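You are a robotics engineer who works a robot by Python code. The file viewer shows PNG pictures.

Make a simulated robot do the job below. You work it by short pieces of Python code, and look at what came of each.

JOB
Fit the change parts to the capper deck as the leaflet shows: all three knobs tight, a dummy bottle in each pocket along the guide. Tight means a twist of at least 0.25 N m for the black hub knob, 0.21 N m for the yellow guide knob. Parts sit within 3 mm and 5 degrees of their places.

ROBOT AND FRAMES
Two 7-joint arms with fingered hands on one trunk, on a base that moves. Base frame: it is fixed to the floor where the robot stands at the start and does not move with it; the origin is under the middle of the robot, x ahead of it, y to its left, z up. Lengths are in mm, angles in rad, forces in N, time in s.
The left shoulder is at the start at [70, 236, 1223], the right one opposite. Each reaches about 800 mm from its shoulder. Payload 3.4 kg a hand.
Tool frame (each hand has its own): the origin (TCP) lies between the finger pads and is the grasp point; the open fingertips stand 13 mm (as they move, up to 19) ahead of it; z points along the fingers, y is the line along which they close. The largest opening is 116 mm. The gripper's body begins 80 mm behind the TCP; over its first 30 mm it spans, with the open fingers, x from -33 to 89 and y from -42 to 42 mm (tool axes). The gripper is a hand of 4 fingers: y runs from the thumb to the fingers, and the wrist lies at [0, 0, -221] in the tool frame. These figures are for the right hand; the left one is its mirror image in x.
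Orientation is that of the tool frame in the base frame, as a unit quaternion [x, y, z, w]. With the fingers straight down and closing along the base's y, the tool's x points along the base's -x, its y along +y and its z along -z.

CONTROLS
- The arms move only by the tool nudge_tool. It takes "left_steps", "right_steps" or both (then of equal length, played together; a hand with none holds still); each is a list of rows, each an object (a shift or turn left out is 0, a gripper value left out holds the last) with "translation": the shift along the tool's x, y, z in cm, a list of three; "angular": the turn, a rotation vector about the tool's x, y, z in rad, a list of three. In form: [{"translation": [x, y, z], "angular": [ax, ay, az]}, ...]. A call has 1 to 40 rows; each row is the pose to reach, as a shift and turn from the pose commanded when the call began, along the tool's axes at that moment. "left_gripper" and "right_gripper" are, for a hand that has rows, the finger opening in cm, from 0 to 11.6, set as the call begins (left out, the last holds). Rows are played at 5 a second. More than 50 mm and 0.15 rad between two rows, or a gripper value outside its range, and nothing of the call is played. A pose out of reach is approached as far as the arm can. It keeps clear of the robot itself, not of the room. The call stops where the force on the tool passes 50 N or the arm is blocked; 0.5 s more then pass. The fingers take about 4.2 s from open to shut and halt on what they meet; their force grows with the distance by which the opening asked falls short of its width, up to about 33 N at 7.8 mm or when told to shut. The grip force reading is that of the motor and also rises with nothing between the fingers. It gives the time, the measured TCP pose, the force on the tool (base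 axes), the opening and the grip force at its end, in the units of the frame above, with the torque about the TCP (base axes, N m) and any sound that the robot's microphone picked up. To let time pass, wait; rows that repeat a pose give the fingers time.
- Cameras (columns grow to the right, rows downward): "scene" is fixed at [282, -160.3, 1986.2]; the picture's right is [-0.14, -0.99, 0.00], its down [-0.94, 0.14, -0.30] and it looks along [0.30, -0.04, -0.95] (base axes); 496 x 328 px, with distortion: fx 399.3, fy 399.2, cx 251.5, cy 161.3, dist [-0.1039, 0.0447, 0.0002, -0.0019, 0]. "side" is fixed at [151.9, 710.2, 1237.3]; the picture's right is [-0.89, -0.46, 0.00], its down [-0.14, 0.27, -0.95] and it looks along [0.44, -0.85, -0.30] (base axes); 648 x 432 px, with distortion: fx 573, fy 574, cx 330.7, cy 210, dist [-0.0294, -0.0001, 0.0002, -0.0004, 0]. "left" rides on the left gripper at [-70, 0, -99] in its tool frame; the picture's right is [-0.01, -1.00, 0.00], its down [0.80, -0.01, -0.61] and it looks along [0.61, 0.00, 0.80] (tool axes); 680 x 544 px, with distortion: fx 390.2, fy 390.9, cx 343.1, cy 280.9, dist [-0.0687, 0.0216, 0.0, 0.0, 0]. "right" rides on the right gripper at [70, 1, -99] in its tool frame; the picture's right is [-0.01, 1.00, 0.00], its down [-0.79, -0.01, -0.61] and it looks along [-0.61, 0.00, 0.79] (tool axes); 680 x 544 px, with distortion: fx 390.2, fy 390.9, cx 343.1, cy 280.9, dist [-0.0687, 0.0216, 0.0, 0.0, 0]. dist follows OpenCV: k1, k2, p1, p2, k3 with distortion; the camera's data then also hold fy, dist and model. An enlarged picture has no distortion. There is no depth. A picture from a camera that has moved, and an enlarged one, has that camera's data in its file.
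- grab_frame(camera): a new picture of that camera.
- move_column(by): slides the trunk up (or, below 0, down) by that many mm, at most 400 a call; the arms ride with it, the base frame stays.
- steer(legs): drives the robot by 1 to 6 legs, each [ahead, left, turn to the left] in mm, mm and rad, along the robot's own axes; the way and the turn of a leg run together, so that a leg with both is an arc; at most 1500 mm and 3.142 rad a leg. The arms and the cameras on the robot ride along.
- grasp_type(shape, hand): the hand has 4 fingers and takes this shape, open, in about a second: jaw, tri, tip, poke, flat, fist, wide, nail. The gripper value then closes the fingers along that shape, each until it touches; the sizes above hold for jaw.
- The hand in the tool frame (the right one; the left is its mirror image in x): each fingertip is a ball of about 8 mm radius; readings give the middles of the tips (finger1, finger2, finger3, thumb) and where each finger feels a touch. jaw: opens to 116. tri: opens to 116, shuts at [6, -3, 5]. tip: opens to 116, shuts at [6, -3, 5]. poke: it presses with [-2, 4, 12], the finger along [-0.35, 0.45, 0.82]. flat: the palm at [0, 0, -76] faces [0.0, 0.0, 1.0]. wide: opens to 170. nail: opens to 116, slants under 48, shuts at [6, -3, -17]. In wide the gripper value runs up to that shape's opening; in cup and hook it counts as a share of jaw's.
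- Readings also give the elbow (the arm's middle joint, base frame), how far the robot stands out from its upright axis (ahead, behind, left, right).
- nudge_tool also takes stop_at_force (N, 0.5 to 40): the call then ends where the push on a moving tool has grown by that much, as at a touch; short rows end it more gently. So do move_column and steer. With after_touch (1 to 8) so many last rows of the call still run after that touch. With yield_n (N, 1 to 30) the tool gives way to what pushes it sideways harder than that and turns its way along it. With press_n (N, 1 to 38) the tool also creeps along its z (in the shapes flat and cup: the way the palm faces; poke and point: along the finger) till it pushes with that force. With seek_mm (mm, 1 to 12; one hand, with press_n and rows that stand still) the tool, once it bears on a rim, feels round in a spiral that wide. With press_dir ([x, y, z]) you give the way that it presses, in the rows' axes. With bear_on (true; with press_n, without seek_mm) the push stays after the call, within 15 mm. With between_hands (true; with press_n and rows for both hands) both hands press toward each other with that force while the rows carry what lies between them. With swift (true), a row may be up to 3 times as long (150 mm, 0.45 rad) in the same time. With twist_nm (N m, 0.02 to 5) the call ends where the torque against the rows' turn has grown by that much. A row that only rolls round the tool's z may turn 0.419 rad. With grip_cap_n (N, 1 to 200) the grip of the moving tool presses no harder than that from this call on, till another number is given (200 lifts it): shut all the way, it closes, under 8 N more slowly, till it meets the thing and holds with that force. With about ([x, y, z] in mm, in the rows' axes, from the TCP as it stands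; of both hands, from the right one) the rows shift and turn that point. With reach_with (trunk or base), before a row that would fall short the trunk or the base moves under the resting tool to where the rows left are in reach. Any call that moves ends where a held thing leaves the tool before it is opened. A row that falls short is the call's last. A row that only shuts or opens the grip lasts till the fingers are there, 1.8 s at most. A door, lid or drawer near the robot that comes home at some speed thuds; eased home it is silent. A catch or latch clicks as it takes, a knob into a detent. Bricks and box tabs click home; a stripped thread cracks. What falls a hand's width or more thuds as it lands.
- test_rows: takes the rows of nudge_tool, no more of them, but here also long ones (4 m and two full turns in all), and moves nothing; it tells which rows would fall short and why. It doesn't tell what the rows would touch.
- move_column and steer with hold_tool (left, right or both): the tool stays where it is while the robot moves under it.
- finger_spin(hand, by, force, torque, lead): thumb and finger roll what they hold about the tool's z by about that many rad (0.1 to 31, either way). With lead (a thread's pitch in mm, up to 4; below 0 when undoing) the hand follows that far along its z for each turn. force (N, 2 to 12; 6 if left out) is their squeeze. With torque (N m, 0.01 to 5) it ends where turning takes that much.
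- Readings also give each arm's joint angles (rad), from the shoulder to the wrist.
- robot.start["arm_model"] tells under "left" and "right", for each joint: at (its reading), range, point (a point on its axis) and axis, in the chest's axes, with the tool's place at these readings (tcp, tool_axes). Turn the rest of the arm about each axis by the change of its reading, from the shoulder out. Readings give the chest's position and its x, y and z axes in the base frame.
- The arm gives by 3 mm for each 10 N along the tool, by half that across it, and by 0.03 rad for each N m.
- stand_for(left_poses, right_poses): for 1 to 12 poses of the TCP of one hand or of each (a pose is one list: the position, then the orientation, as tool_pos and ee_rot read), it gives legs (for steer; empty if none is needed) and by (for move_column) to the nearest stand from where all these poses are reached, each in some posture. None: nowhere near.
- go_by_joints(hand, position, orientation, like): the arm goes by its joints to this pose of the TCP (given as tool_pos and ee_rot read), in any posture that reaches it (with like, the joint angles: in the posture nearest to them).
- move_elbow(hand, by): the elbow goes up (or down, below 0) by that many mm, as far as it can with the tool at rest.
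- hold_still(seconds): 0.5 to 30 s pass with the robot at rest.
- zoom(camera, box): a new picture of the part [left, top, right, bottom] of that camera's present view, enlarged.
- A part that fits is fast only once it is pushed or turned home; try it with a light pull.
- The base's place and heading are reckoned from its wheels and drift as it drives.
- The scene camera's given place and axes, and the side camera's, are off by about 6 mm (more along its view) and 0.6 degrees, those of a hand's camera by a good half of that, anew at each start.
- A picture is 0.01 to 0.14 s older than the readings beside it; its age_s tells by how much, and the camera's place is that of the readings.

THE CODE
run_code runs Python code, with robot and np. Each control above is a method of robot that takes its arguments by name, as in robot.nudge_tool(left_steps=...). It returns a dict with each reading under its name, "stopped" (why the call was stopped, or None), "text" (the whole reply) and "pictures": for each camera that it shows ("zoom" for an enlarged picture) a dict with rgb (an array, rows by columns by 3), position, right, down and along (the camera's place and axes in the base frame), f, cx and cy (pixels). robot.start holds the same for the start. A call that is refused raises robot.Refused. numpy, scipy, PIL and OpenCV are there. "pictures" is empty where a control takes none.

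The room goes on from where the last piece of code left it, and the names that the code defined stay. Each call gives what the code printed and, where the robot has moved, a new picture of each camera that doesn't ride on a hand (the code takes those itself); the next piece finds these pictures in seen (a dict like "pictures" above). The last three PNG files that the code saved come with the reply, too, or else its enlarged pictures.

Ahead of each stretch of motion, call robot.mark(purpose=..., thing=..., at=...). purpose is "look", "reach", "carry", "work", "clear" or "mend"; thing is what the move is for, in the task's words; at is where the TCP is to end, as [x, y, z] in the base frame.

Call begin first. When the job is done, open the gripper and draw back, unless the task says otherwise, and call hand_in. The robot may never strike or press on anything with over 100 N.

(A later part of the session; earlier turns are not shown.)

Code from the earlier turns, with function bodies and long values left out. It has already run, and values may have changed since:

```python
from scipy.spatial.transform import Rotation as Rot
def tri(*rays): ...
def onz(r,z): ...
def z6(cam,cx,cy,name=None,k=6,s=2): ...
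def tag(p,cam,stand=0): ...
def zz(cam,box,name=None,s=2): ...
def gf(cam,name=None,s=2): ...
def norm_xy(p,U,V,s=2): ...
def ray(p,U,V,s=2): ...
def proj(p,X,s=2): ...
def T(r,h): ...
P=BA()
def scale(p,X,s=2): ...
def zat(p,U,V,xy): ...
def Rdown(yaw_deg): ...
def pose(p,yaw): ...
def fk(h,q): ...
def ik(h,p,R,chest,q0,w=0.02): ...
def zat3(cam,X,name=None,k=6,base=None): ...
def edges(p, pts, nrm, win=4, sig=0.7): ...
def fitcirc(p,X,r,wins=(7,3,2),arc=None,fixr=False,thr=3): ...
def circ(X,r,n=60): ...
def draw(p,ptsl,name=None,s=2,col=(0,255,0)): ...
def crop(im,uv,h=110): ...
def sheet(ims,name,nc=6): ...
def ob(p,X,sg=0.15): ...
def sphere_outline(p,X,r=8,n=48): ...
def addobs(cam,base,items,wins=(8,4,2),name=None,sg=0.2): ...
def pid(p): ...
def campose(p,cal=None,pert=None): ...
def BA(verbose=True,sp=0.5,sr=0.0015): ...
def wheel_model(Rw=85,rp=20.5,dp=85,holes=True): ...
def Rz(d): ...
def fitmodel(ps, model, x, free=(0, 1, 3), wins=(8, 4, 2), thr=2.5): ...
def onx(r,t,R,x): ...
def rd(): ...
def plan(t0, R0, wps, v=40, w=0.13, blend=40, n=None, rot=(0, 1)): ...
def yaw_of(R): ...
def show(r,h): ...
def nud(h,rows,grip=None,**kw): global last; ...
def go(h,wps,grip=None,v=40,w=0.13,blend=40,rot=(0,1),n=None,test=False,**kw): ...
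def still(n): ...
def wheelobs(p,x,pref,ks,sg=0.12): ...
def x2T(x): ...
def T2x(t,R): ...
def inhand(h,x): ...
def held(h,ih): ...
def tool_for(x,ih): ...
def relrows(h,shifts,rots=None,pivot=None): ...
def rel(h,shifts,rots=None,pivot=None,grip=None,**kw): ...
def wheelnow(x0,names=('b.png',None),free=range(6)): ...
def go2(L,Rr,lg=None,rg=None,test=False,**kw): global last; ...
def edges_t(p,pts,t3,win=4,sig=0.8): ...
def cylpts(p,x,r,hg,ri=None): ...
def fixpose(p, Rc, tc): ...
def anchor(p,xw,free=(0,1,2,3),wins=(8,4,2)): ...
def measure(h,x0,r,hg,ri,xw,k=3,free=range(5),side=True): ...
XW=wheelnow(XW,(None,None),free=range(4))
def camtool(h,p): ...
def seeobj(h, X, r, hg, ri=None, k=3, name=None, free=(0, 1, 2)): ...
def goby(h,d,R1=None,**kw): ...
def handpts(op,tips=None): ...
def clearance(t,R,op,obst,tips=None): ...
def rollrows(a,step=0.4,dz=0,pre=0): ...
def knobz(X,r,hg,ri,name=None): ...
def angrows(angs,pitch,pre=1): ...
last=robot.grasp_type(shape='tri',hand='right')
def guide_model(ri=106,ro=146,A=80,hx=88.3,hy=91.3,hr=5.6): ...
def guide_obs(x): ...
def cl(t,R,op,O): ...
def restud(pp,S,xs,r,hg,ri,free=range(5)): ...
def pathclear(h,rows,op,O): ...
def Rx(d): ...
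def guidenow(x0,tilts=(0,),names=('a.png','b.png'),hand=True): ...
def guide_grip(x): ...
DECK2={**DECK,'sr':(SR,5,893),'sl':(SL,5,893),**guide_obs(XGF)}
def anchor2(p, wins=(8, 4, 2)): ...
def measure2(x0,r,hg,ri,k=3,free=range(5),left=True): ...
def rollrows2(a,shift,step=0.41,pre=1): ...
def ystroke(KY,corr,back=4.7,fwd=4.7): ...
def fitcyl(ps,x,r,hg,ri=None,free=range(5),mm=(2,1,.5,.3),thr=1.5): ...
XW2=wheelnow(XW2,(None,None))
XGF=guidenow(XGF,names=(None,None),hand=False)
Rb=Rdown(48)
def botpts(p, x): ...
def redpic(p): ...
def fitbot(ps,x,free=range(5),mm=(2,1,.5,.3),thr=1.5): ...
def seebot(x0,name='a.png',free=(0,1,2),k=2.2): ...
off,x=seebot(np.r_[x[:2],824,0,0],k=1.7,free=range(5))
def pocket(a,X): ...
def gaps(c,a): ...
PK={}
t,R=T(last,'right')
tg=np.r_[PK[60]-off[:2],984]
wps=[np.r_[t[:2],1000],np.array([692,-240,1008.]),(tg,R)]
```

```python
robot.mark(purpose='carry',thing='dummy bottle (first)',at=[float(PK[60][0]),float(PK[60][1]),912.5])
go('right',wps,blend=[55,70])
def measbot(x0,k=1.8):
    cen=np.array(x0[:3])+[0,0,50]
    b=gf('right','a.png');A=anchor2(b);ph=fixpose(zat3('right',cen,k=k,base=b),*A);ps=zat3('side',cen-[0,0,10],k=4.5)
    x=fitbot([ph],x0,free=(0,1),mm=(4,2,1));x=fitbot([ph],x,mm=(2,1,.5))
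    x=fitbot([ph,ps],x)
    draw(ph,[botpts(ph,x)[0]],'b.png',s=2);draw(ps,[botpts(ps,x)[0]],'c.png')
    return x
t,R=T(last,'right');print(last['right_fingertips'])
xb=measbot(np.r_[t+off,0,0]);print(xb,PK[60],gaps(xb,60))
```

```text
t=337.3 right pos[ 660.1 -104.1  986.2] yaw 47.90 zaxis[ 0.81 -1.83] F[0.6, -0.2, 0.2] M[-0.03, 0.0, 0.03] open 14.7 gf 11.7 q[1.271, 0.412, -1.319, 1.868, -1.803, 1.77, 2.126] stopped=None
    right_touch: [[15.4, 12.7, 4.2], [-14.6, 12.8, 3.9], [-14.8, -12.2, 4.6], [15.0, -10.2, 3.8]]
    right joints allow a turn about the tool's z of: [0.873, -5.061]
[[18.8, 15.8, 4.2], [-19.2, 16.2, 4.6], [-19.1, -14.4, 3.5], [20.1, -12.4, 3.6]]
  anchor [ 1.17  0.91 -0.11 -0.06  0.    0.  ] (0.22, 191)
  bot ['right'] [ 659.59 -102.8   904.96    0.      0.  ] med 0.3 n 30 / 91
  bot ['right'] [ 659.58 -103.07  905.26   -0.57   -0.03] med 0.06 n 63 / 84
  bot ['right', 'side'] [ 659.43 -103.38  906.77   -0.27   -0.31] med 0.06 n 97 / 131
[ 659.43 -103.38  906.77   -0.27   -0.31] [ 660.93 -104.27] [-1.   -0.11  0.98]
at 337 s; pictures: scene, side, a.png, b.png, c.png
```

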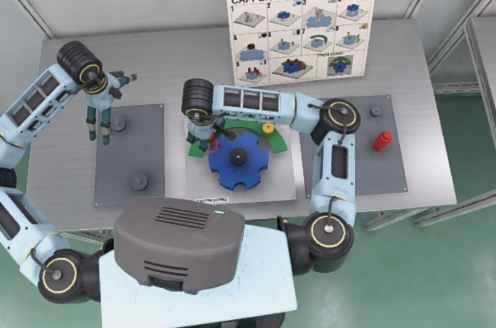

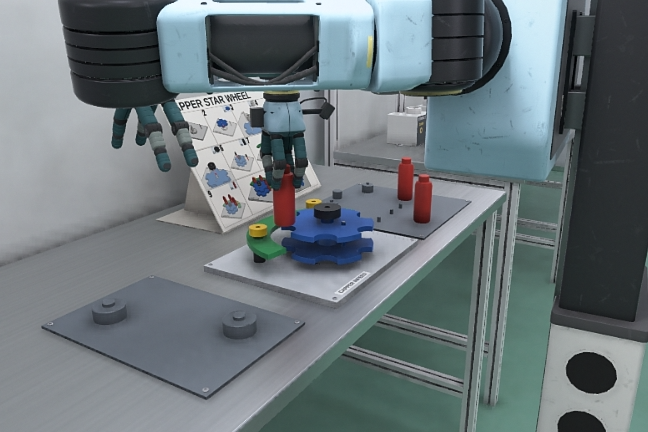

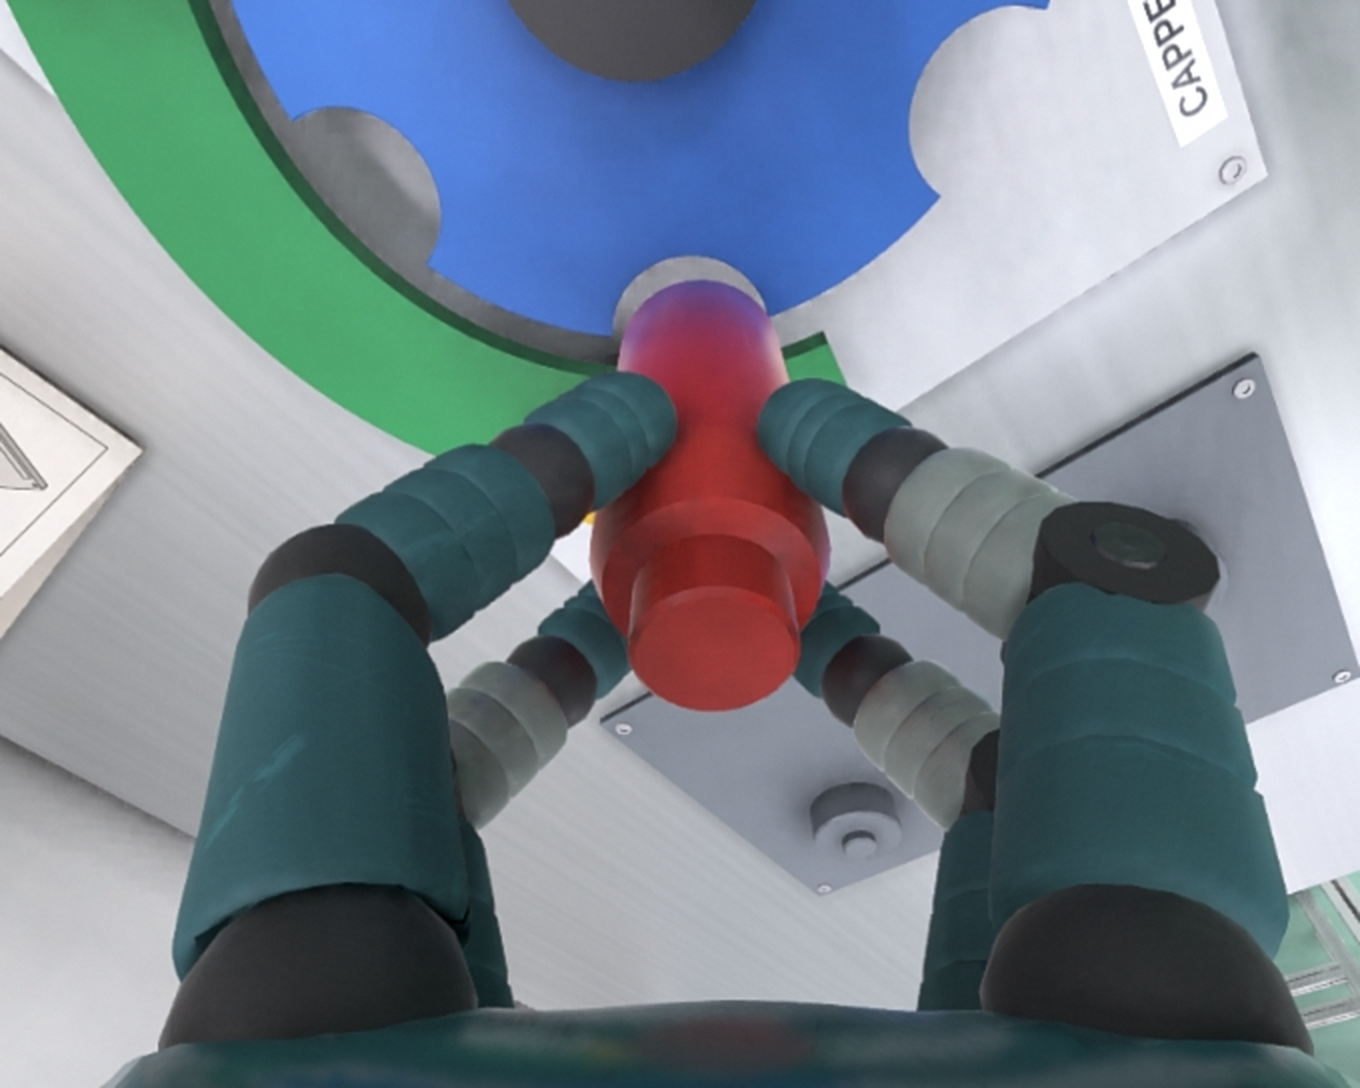

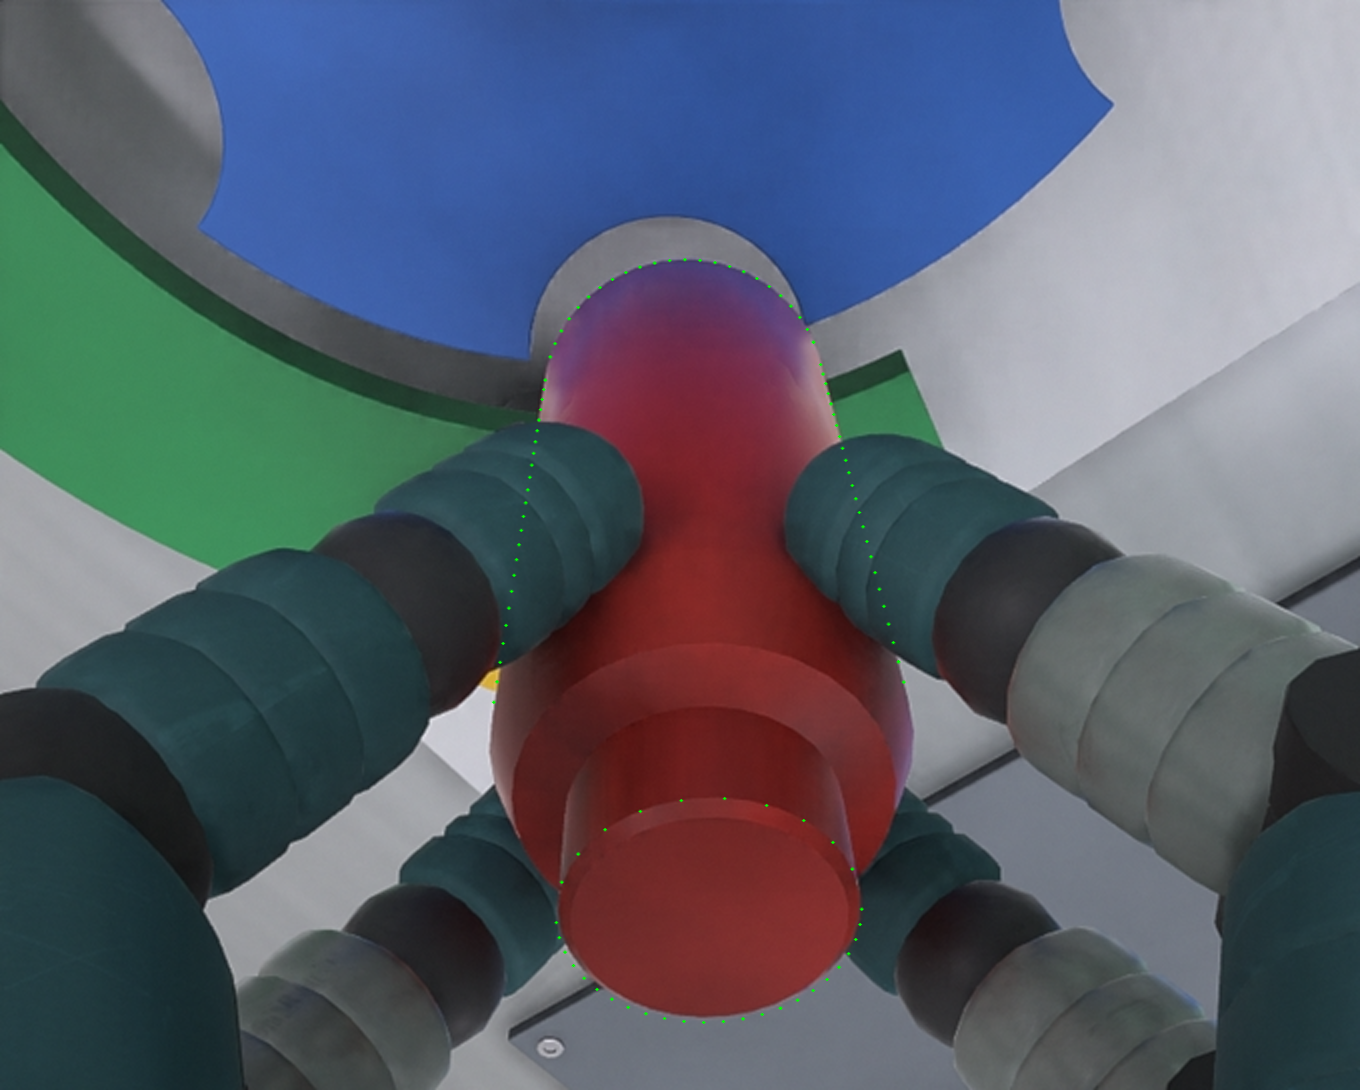

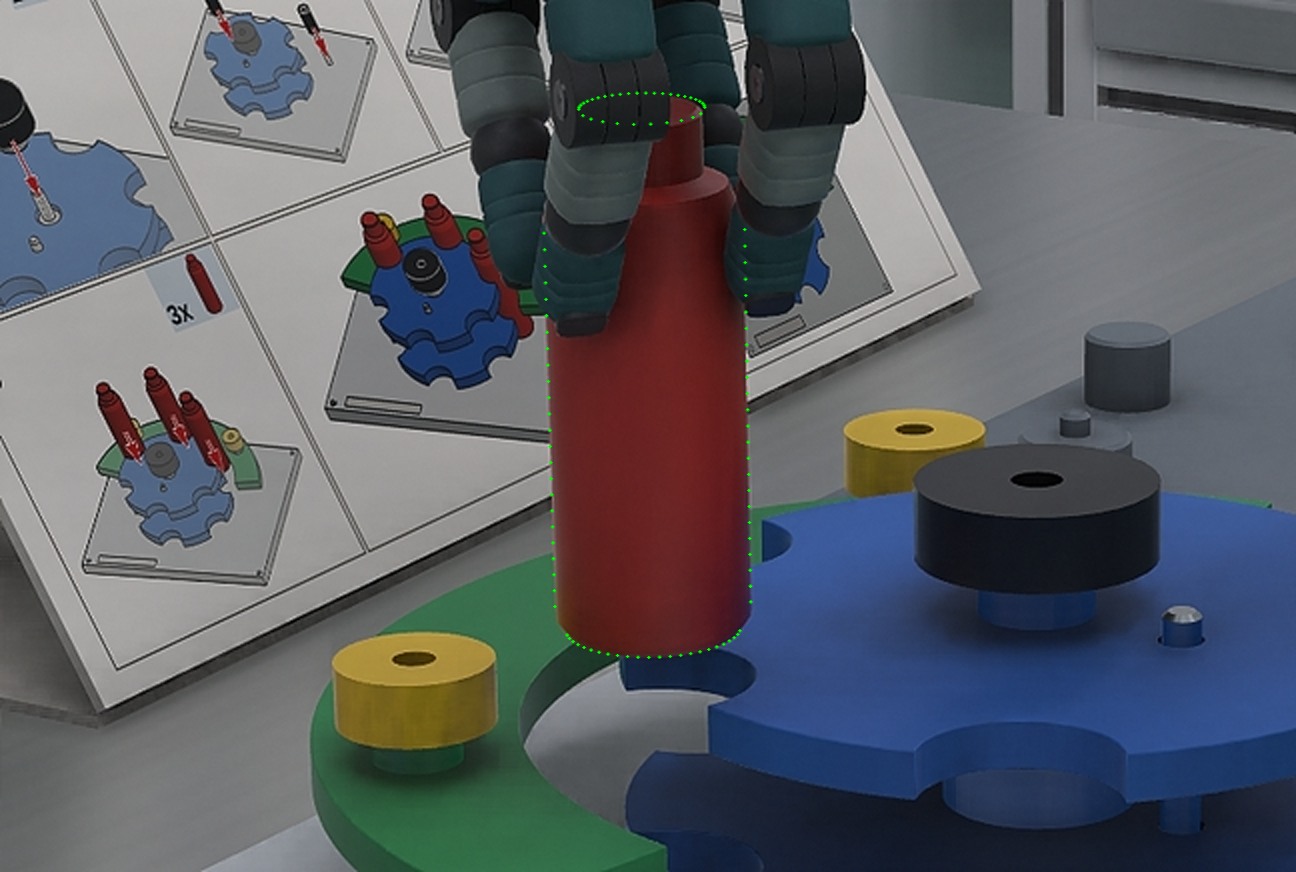

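```python
def botpts(p,x):
    R=Rot.from_rotvec(np.radians([x[3],x[4],0])).as_matrix();o=R.T@(campose(p)[0]-x[:3]);a0=np.arctan2(o[1],o[0]);D=np.hypot(*o[:2])
    c=lambda t:np.c_[np.cos(t),np.sin(t),0*t];pts=[];tn=[]
    th=a0+np.pi+np.linspace(-1.6,1.6,24);pts.append(11.9*c(th)+[0,0,103]);tn.append(c(th+np.pi/2))
    th=a0+np.linspace(-1.2,1.2,10);pts.append(11.9*c(th)+[0,0,103]);tn.append(c(th+np.pi/2))
    da=np.arccos(19/D);tb=a0+np.linspace(-da,da,24)*0.9
    steep=o[2]/(D-19)>1.6
    pts.append(19*c(tb)+[0,0,3] if steep else 17*c(tb));tn.append(c(tb+np.pi/2))
    for a in(a0-da,a0+da):
        pts.append(19*c(np.full(24,a))+np.outer(np.linspace(5,80,24),[0,0,1]));tn.append(np.tile([0,0,1.],(24,1)))
    return np.vstack(pts)@R.T+x[:3],np.vstack(tn)@R.T
xb=measbot(xb);d=PK[60]-xb[:2];H=xb[2]-832.3;print(d,H)
def lower(d,H,**kw):
    zs=[2.5,6]+list(np.linspace(10,H-6,int(np.ceil((H-16)/5))+1))+[H-3,H-1.2,H]
    return rel('right',[[d[0],d[1],-z] for z in zs],stop_at_force=4,**kw)
assert np.linalg.norm(d)<3
lower(d,H)
print(last['right_fingertips'])
b=gf('right','a.png');ps=zat3('side',np.r_[PK[60],880],'b.png',k=5)
x=fitbot([ps],np.r_[PK[60],xb[2]-(986.2-T(last,'right')[0][2]),0,0],free=(0,2,4));draw(ps,[botpts(ps,x)[0]],'c.png')
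```

```text
anchor [ 1.18  0.9  -0.12 -0.06  0.    0.  ] (0.23, 189)
  bot ['right'] [ 659.4  -103.26  906.77   -0.27   -0.31] med 0.12 n 50 / 93
  bot ['right'] [ 659.38 -103.34  906.5    -0.59   -0.06] med 0.06 n 71 / 86
  bot ['right', 'side'] [ 659.35 -103.4   906.84   -0.5    -0.17] med 0.09 n 115 / 158
[ 1.58 -0.87] 74.5399700942744
t=341.3 right pos[ 660.7 -105.   911.8] yaw 47.90 zaxis[ 0.81 -1.83] F[0.3, -1.0, 0.3] M[0.04, 0.0, 0.01] open 14.7 gf 11.5 q[1.162, 0.421, -1.424, 1.812, -1.941, 1.634, 2.082] stopped=None
    right_touch: [[14.6, 11.8, 3.9], [-14.6, 13.2, 3.2], [-15.6, -12.1, 3.5], [15.0, -9.5, 4.3]]
    right joints allow a turn about the tool's z of: [1.222, -5.061]
[[18.8, 15.8, 4.2], [-19.2, 16.2, 4.6], [-19.1, -14.4, 3.5], [20.1, -12.4, 3.6]]
  bot ['side'] [ 660.59 -104.27  832.63    0.      0.53] med 0.09 n 42 / 65
at 341 s; pictures: scene, side, a.png, b.png, c.png
```

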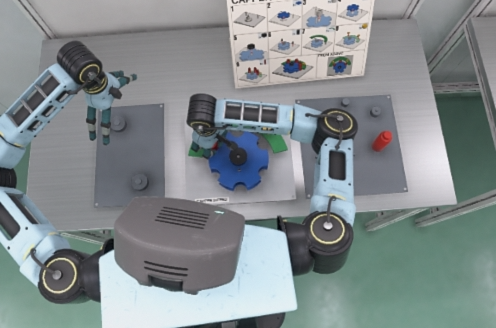

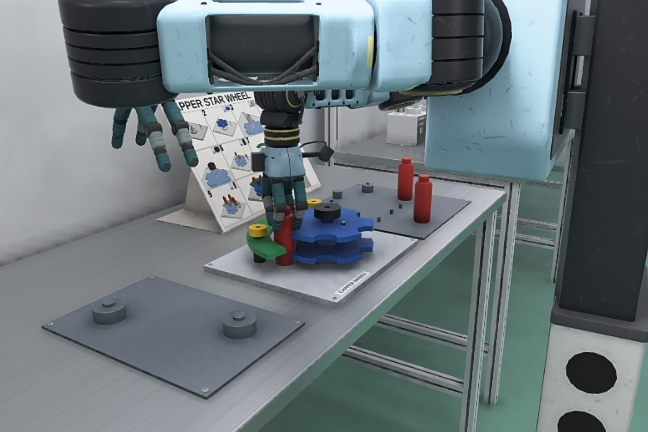

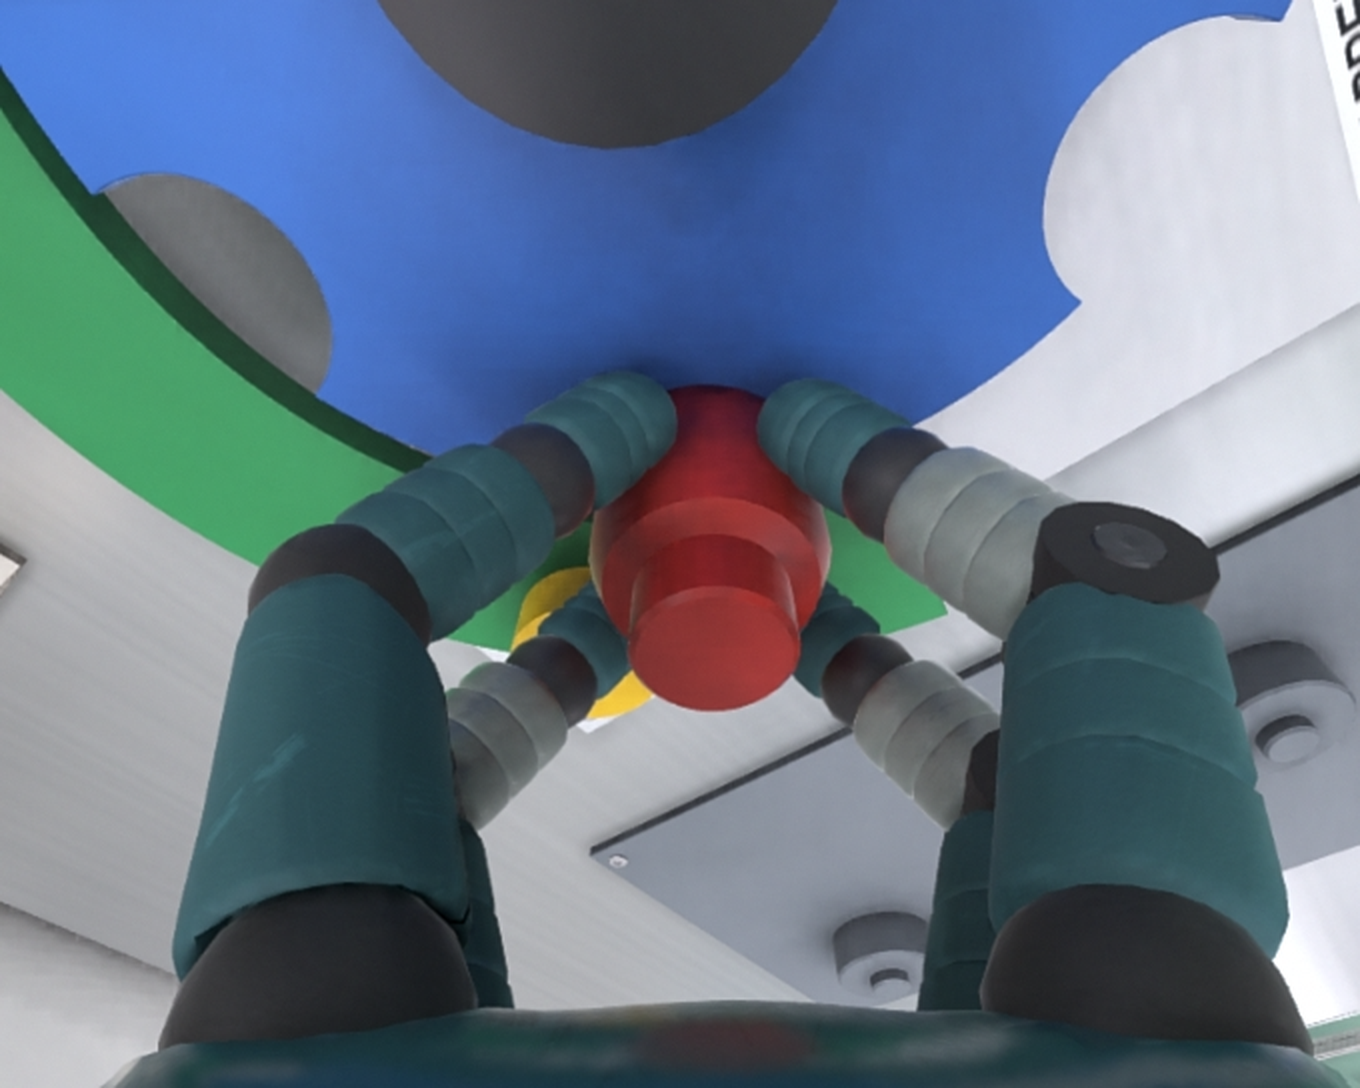

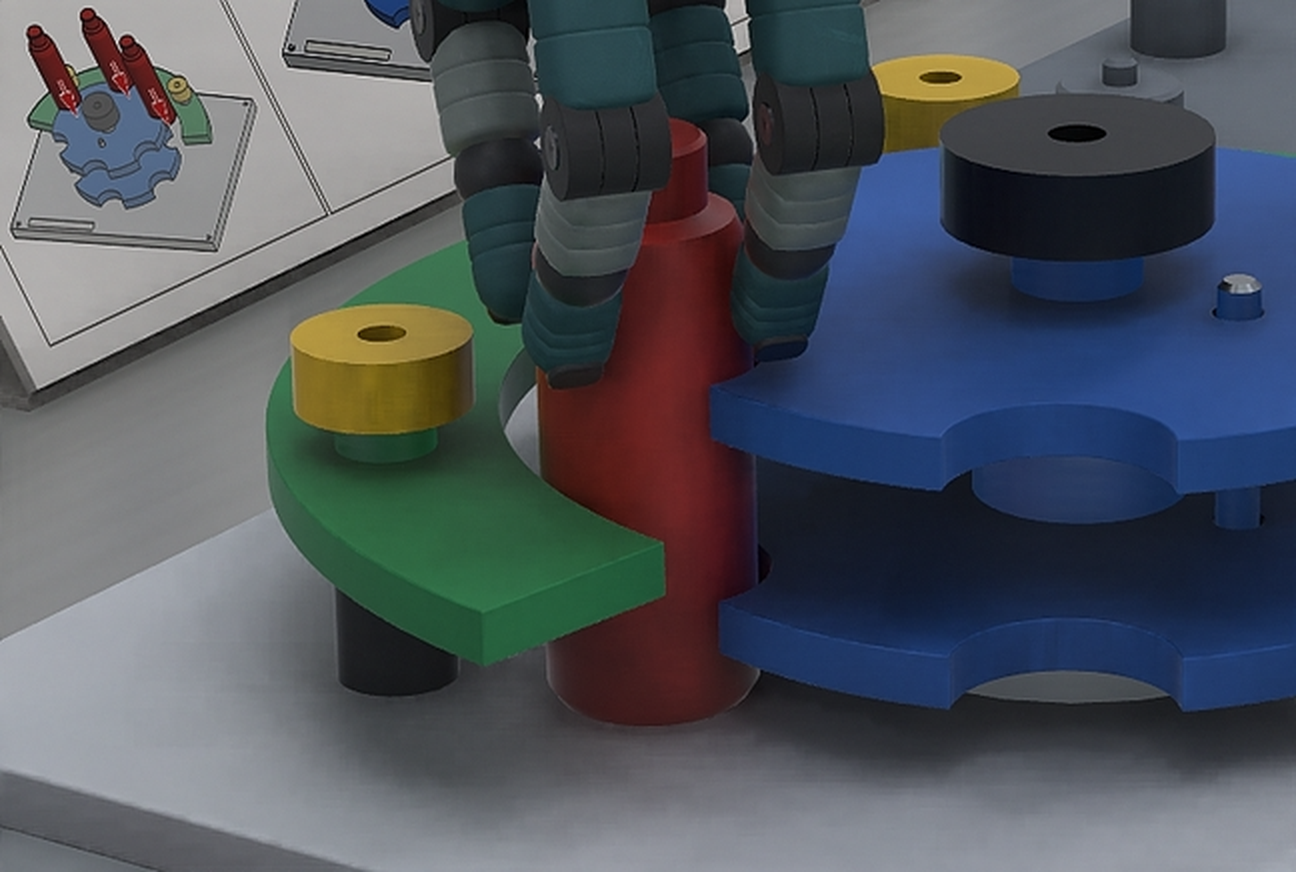

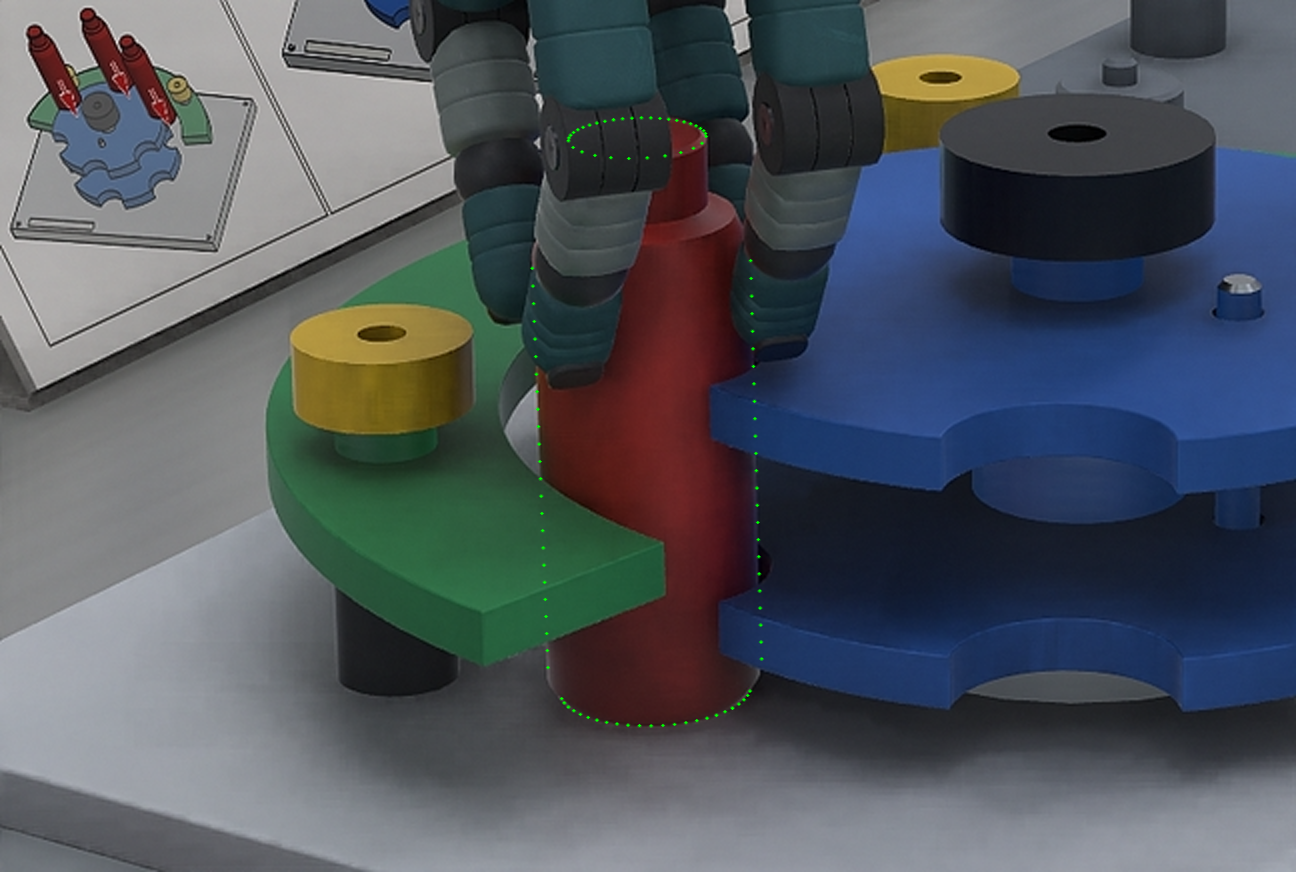

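```python
t,R=T(last,'right')
robot.mark(purpose='clear',thing='dummy bottle (first)',at=[float(t[0]),float(t[1]),955.])
rel('right',[[0,0,-0.4]]*4,grip=42)
print(last['right_fingertips'])
assert last['right_opening']>34
tg=np.r_[P['b3n'][:2]+[-0.3,-0.5],950]
robot.mark(purpose='reach',thing='dummy bottle (second)',at=[float(tg[0]),float(tg[1]),904.5])
go('right',[np.r_[t[:2],990],np.r_[tg[:2],978],(tg,Rb)],grip=42,blend=[40,28],v=45)
off,x=seebot(np.r_[P['b3n'][:2],824,0,0]);print('offset',off)
ps=zat3('side',np.r_[PK[60],880],k=5);pc=zat3('scene',np.r_[PK[60],900],k=6)
B1=fitbot([ps,pc],np.r_[PK[60],832.3,0,0],free=(0,1,2));draw(ps,[botpts(ps,B1)[0]],'b.png');draw(pc,[botpts(pc,B1)[0]],'c.png')
```

```text
t=342.8 right pos[ 660.6 -105.2  911.3] yaw 47.90 zaxis[ 0.81 -1.83] F[0.5, -0.1, 0.2] M[0.0, -0.01, -0.01] open 42.5 gf 0.1 q[1.162, 0.421, -1.424, 1.812, -1.941, 1.632, 2.082] stopped=None
    left_mean force: [-0.02, -0.09, 0.03]
    right_mean force: [0.07, -0.17, 0.09]
    right joints allow a turn about the tool's z of: [1.222, -5.061]
[[19.7, 30.5, 4.1], [-18.9, 29.0, 4.8], [-18.9, -29.9, 4.4], [17.6, -29.2, 5.2]]
t=347.3 right pos[ 614.3 -602.3  949.8] yaw 48.01 zaxis[-2.44  5.48] F[-0.3, -0.5, -0.2] M[0.0, 0.0, 0.01] open 42.3 gf 0.1 q[0.965, 1.719, -1.201, 1.742, -1.522, 1.332, 0.761] stopped=None
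    right joints allow a turn about the tool's z of: [2.094, -3.665]
  bot ['right'] [ 613.62 -602.33  824.      0.      0.  ] med 0.05 n 92 / 105
  bot ['right'] [ 613.65 -602.28  823.86    0.      0.  ] med 0.05 n 92 / 103
offset [  -2.79    0.62 -123.71]
  bot ['side', 'scene'] [ 661.29 -104.78  832.07    0.      0.  ] med 0.09 n 92 / 130
at 347 s; pictures: scene, side, a.png, b.png, c.png
```

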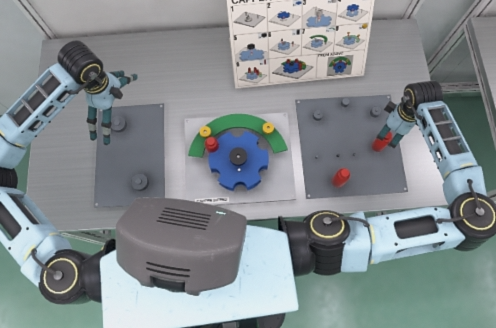

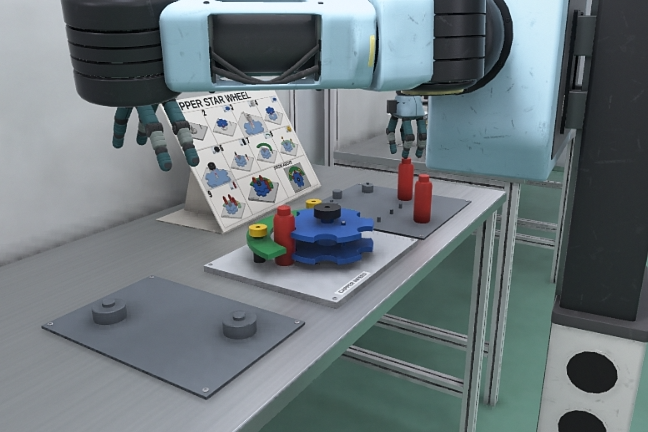

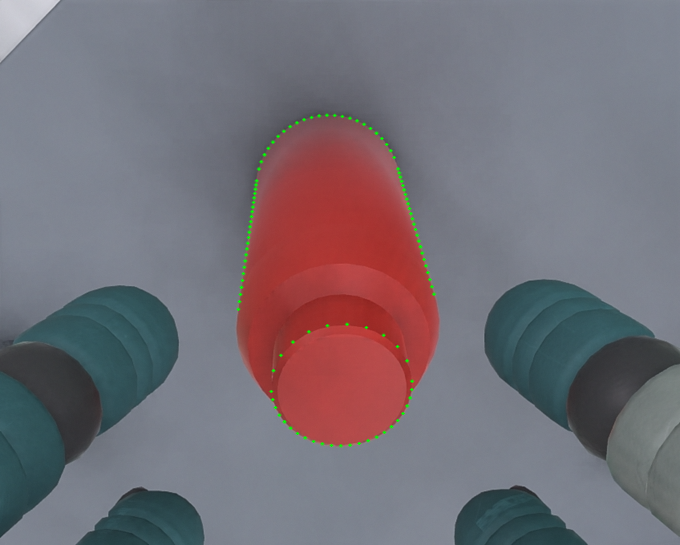

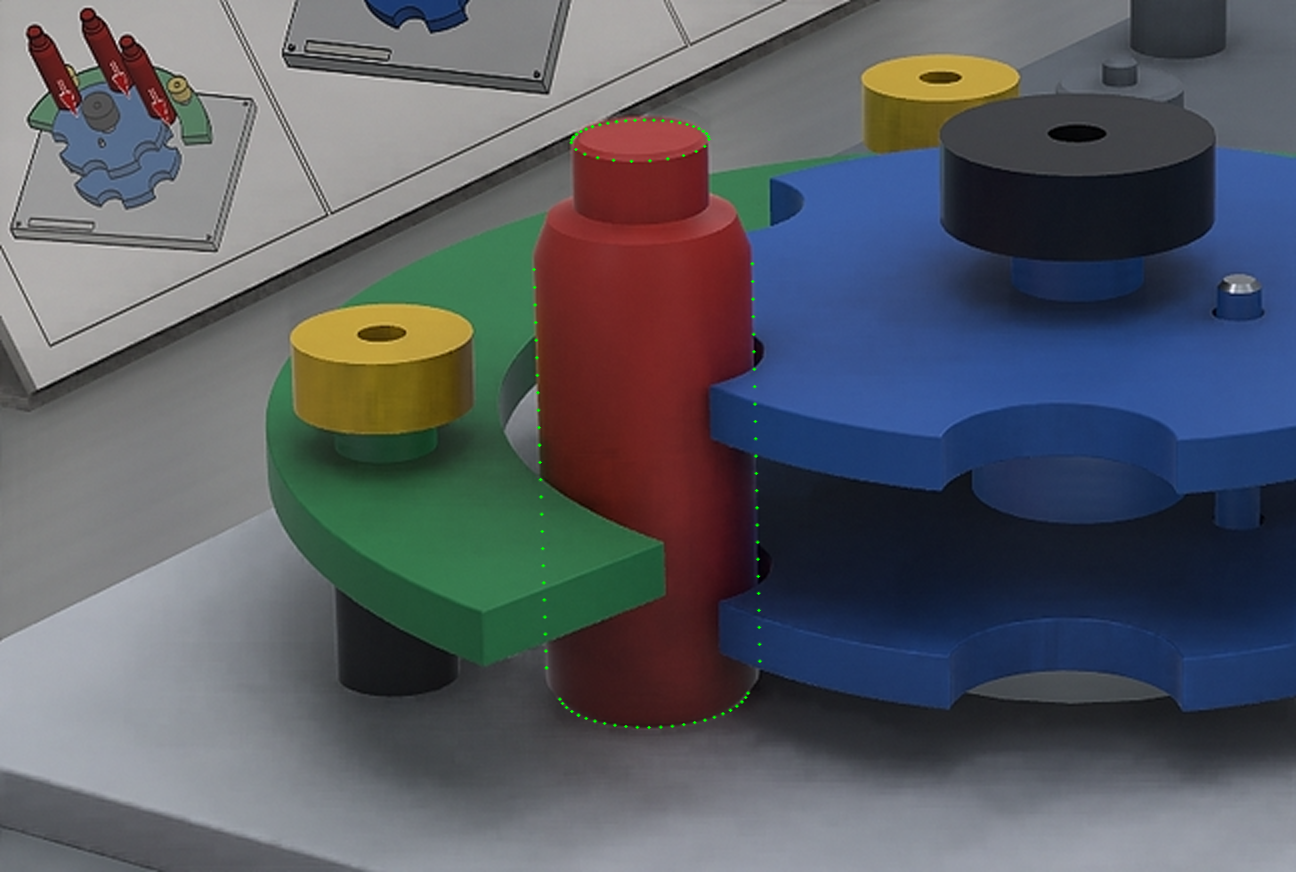

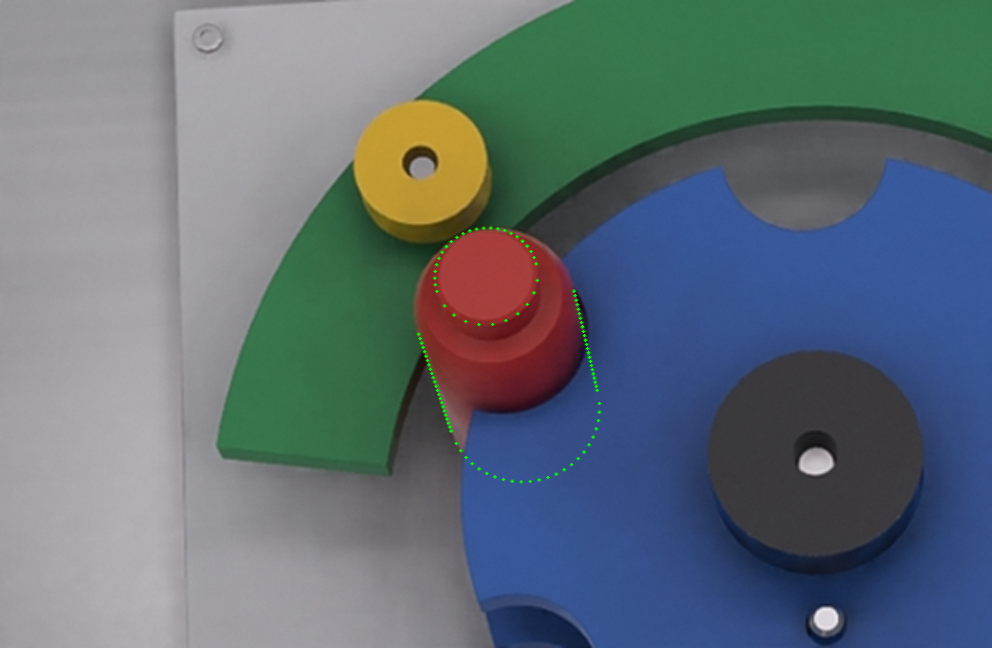

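```python
goby('right',np.array([off[0],off[1],-44.8]),R1=Rb,v=25)
off,x=seebot(np.r_[x[:2],824,0,0],k=1.7,name='b.png');print('offset',off)
if np.linalg.norm(off[:2])<1.5 and abs(off[2]+79.5)<2:
    rel('right',[[off[0]*.7,off[1]*.7,(off[2]+79.5)*.7]]*6,grip=0,grip_cap_n=12)
    print(last['right_fingertips'])
    off,x=seebot(np.r_[x[:3],0,0],k=1.7,free=range(5));print('offset',off)
ps=zat3('side',np.r_[P['b3n'][:2],880],'c.png',k=6)
```

```text
t=348.5 right pos[ 611.5 -603.6  904.5] yaw 48.01 zaxis[ 1.63 -3.65] F[-0.4, -0.6, 0.1] M[-0.01, -0.02, 0.01] open 42.3 gf 0.1 q[0.899, 1.686, -1.264, 1.723, -1.557, 1.199, 0.777] stopped=None
    right joints allow a turn about the tool's z of: [2.094, -3.665]
  bot ['right'] [ 612.84 -602.22  824.      0.      0.  ] med 0.07 n 85 / 106
  bot ['right'] [ 612.93 -602.1   823.73    0.      0.  ] med 0.05 n 92 / 104
offset [  0.49  -0.7  -78.76]
t=350.8 right pos[ 611.8 -603.9  904.6] yaw 48.01 zaxis[ 1.63 -3.65] F[0.2, 0.1, 0.7] M[0.0, -0.01, 0.0] open 17.4 gf 12.3 q[0.899, 1.686, -1.264, 1.723, -1.559, 1.199, 0.777] stopped=None
    left_mean force: [0.1, -0.17, -0.03]
    right_mean force: [-0.21, 0.2, -0.31]
    right_touch: [[13.4, 13.0, 4.2], [-14.1, 11.8, 4.2], [-14.1, -11.6, 4.0], [15.1, -10.9, 4.1]]
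    right joints allow a turn about the tool's z of: [2.094, -3.665]
[[18.7, 15.7, 3.6], [-18.9, 16.4, 3.6], [-19.5, -14.7, 4.2], [18.7, -14.1, 3.6]]
  bot ['right'] [ 612.81 -600.81  823.73    0.      0.  ] med 0.14 n 42 / 82
  bot ['right'] [ 612.35 -602.43  824.12   -0.77    0.11] med 0.05 n 78 / 85
offset [ -0.39  -0.73 -78.37]
at 351 s; pictures: scene, side, b.png, a.png, c.png
```

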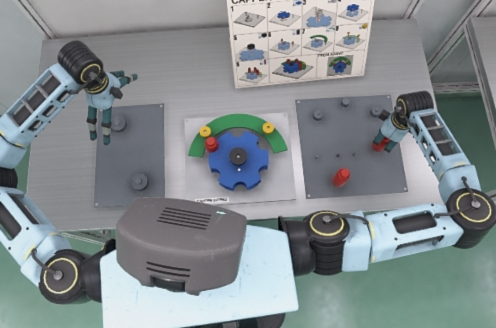

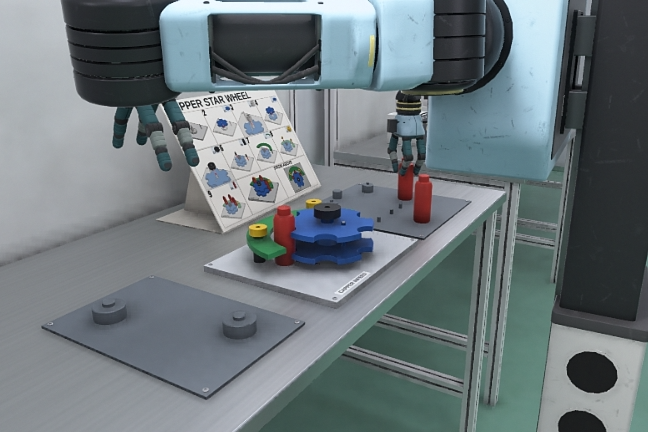

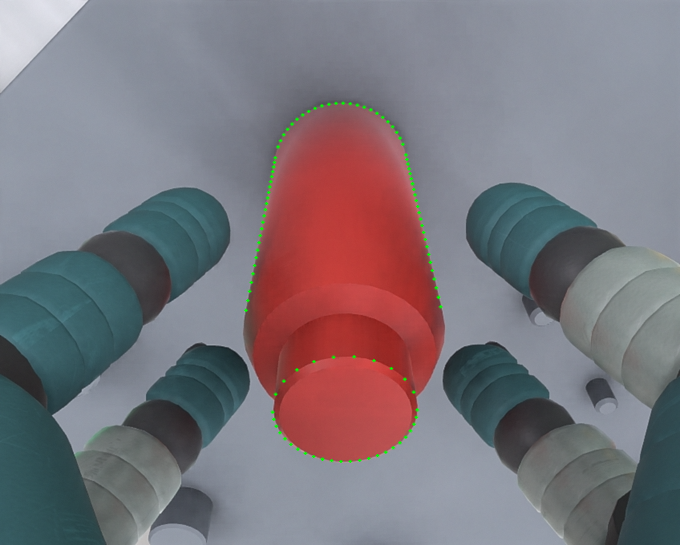

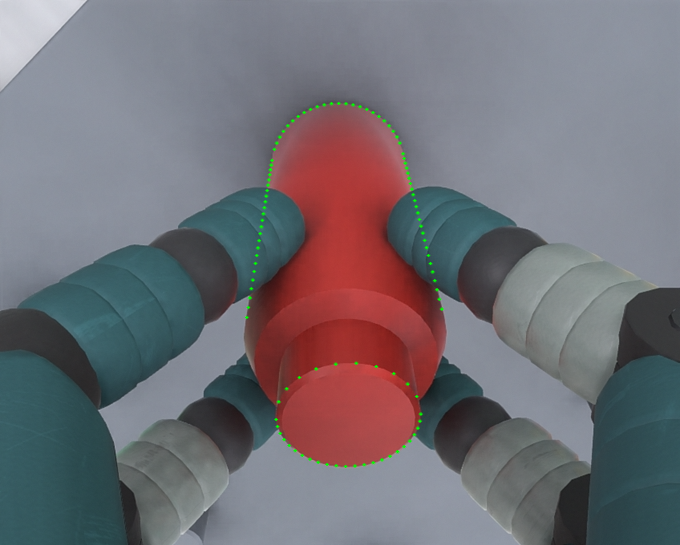

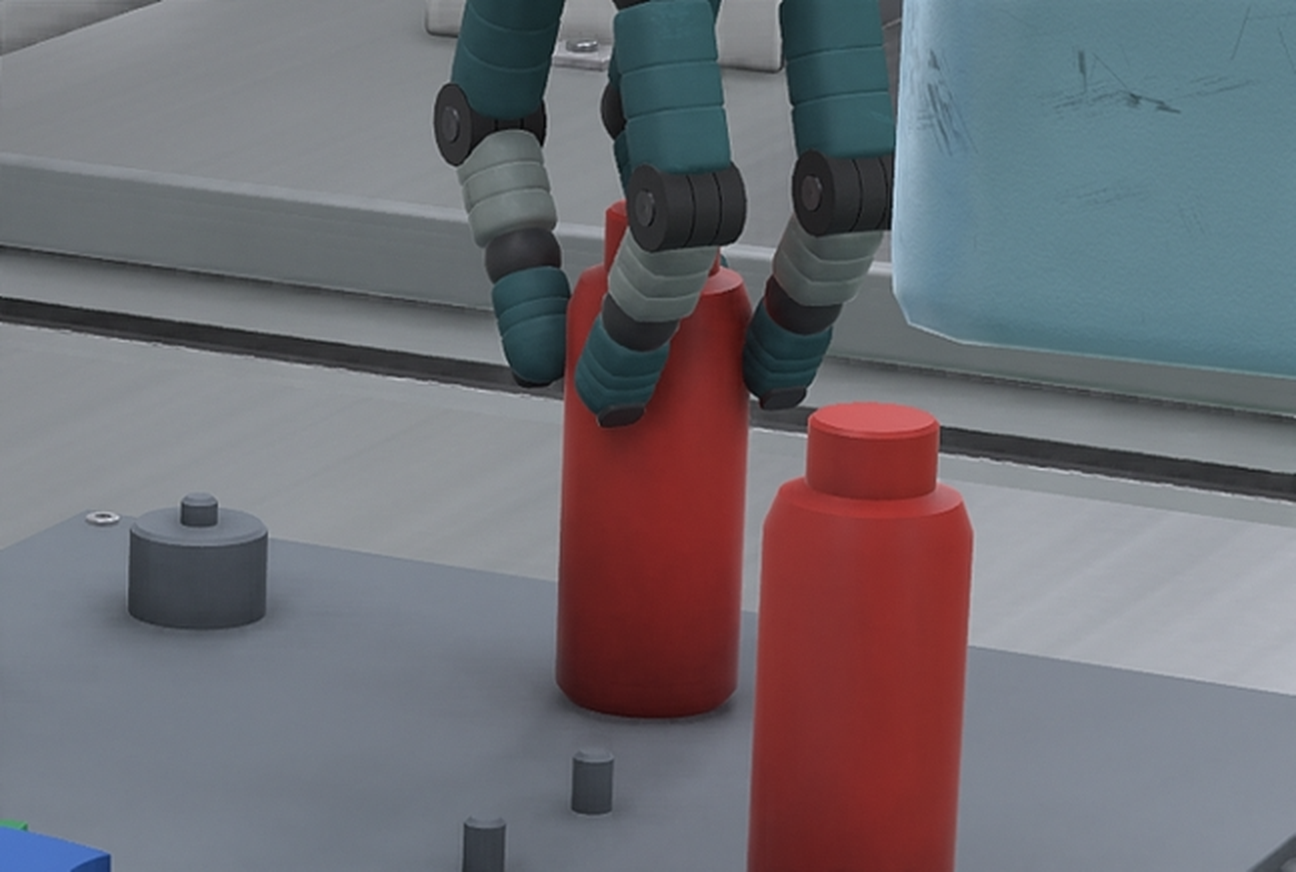

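```python
O={'B1':(B1[:3],19,922),'B1t':(B1[:3],12,937),'knob':DECK2['knob']}
print(cl(np.r_[PK[0],911.5],Rb,43,O))
t,R=T(last,'right')
tg=np.r_[PK[0]-off[:2],985]
robot.mark(purpose='carry',thing='dummy bottle (second)',at=[float(PK[0][0]),float(PK[0][1]),911.5])
go('right',[np.r_[t[:2],975],np.array([680,-270,1004.]),(tg,R)],blend=[45,60])
t,R=T(last,'right');print(last['right_fingertips'])
xb=measbot(np.r_[t+off,0,0]);print(xb,PK[0],gaps(xb,0))
```

```text
('knob', 10.5)
t=355.4 right pos[ 696.5 -179.1  983.5] yaw 48.01 zaxis[ 3.25 -7.3 ] F[-0.4, -0.4, -1.7] M[-0.02, 0.01, -0.02] open 17.9 gf 12.0 q[1.25, 0.618, -1.265, 1.866, -1.796, 1.754, 1.915] stopped=None
    right_touch: [[13.9, 13.1, 3.7], [-13.5, 12.0, 3.9], [-13.3, -11.2, 5.2], [14.4, -12.5, 4.4]]
    right joints allow a turn about the tool's z of: [1.047, -4.887]
[[18.7, 15.7, 3.6], [-19.0, 15.3, 3.6], [-19.5, -14.7, 4.2], [18.7, -14.1, 3.6]]
  anchor [ 0.32  0.39 -0.1  -0.14  0.    0.  ] (0.26, 148)
  bot ['right'] [ 696.14 -178.72  905.13    0.      0.  ] med 0.2 n 37 / 81
  bot ['right'] [ 695.79 -179.13  906.79   -0.13   -0.22] med 0.06 n 76 / 93
  bot ['right', 'side'] [ 695.75 -179.19  907.     -0.09   -0.27] med 0.1 n 121 / 165
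[ 695.75 -179.19  907.     -0.09   -0.27] [ 696.7  -182.04] [-2.23 -1.61  1.9 ]
at 355 s; pictures: scene, side, a.png, b.png, c.png
```

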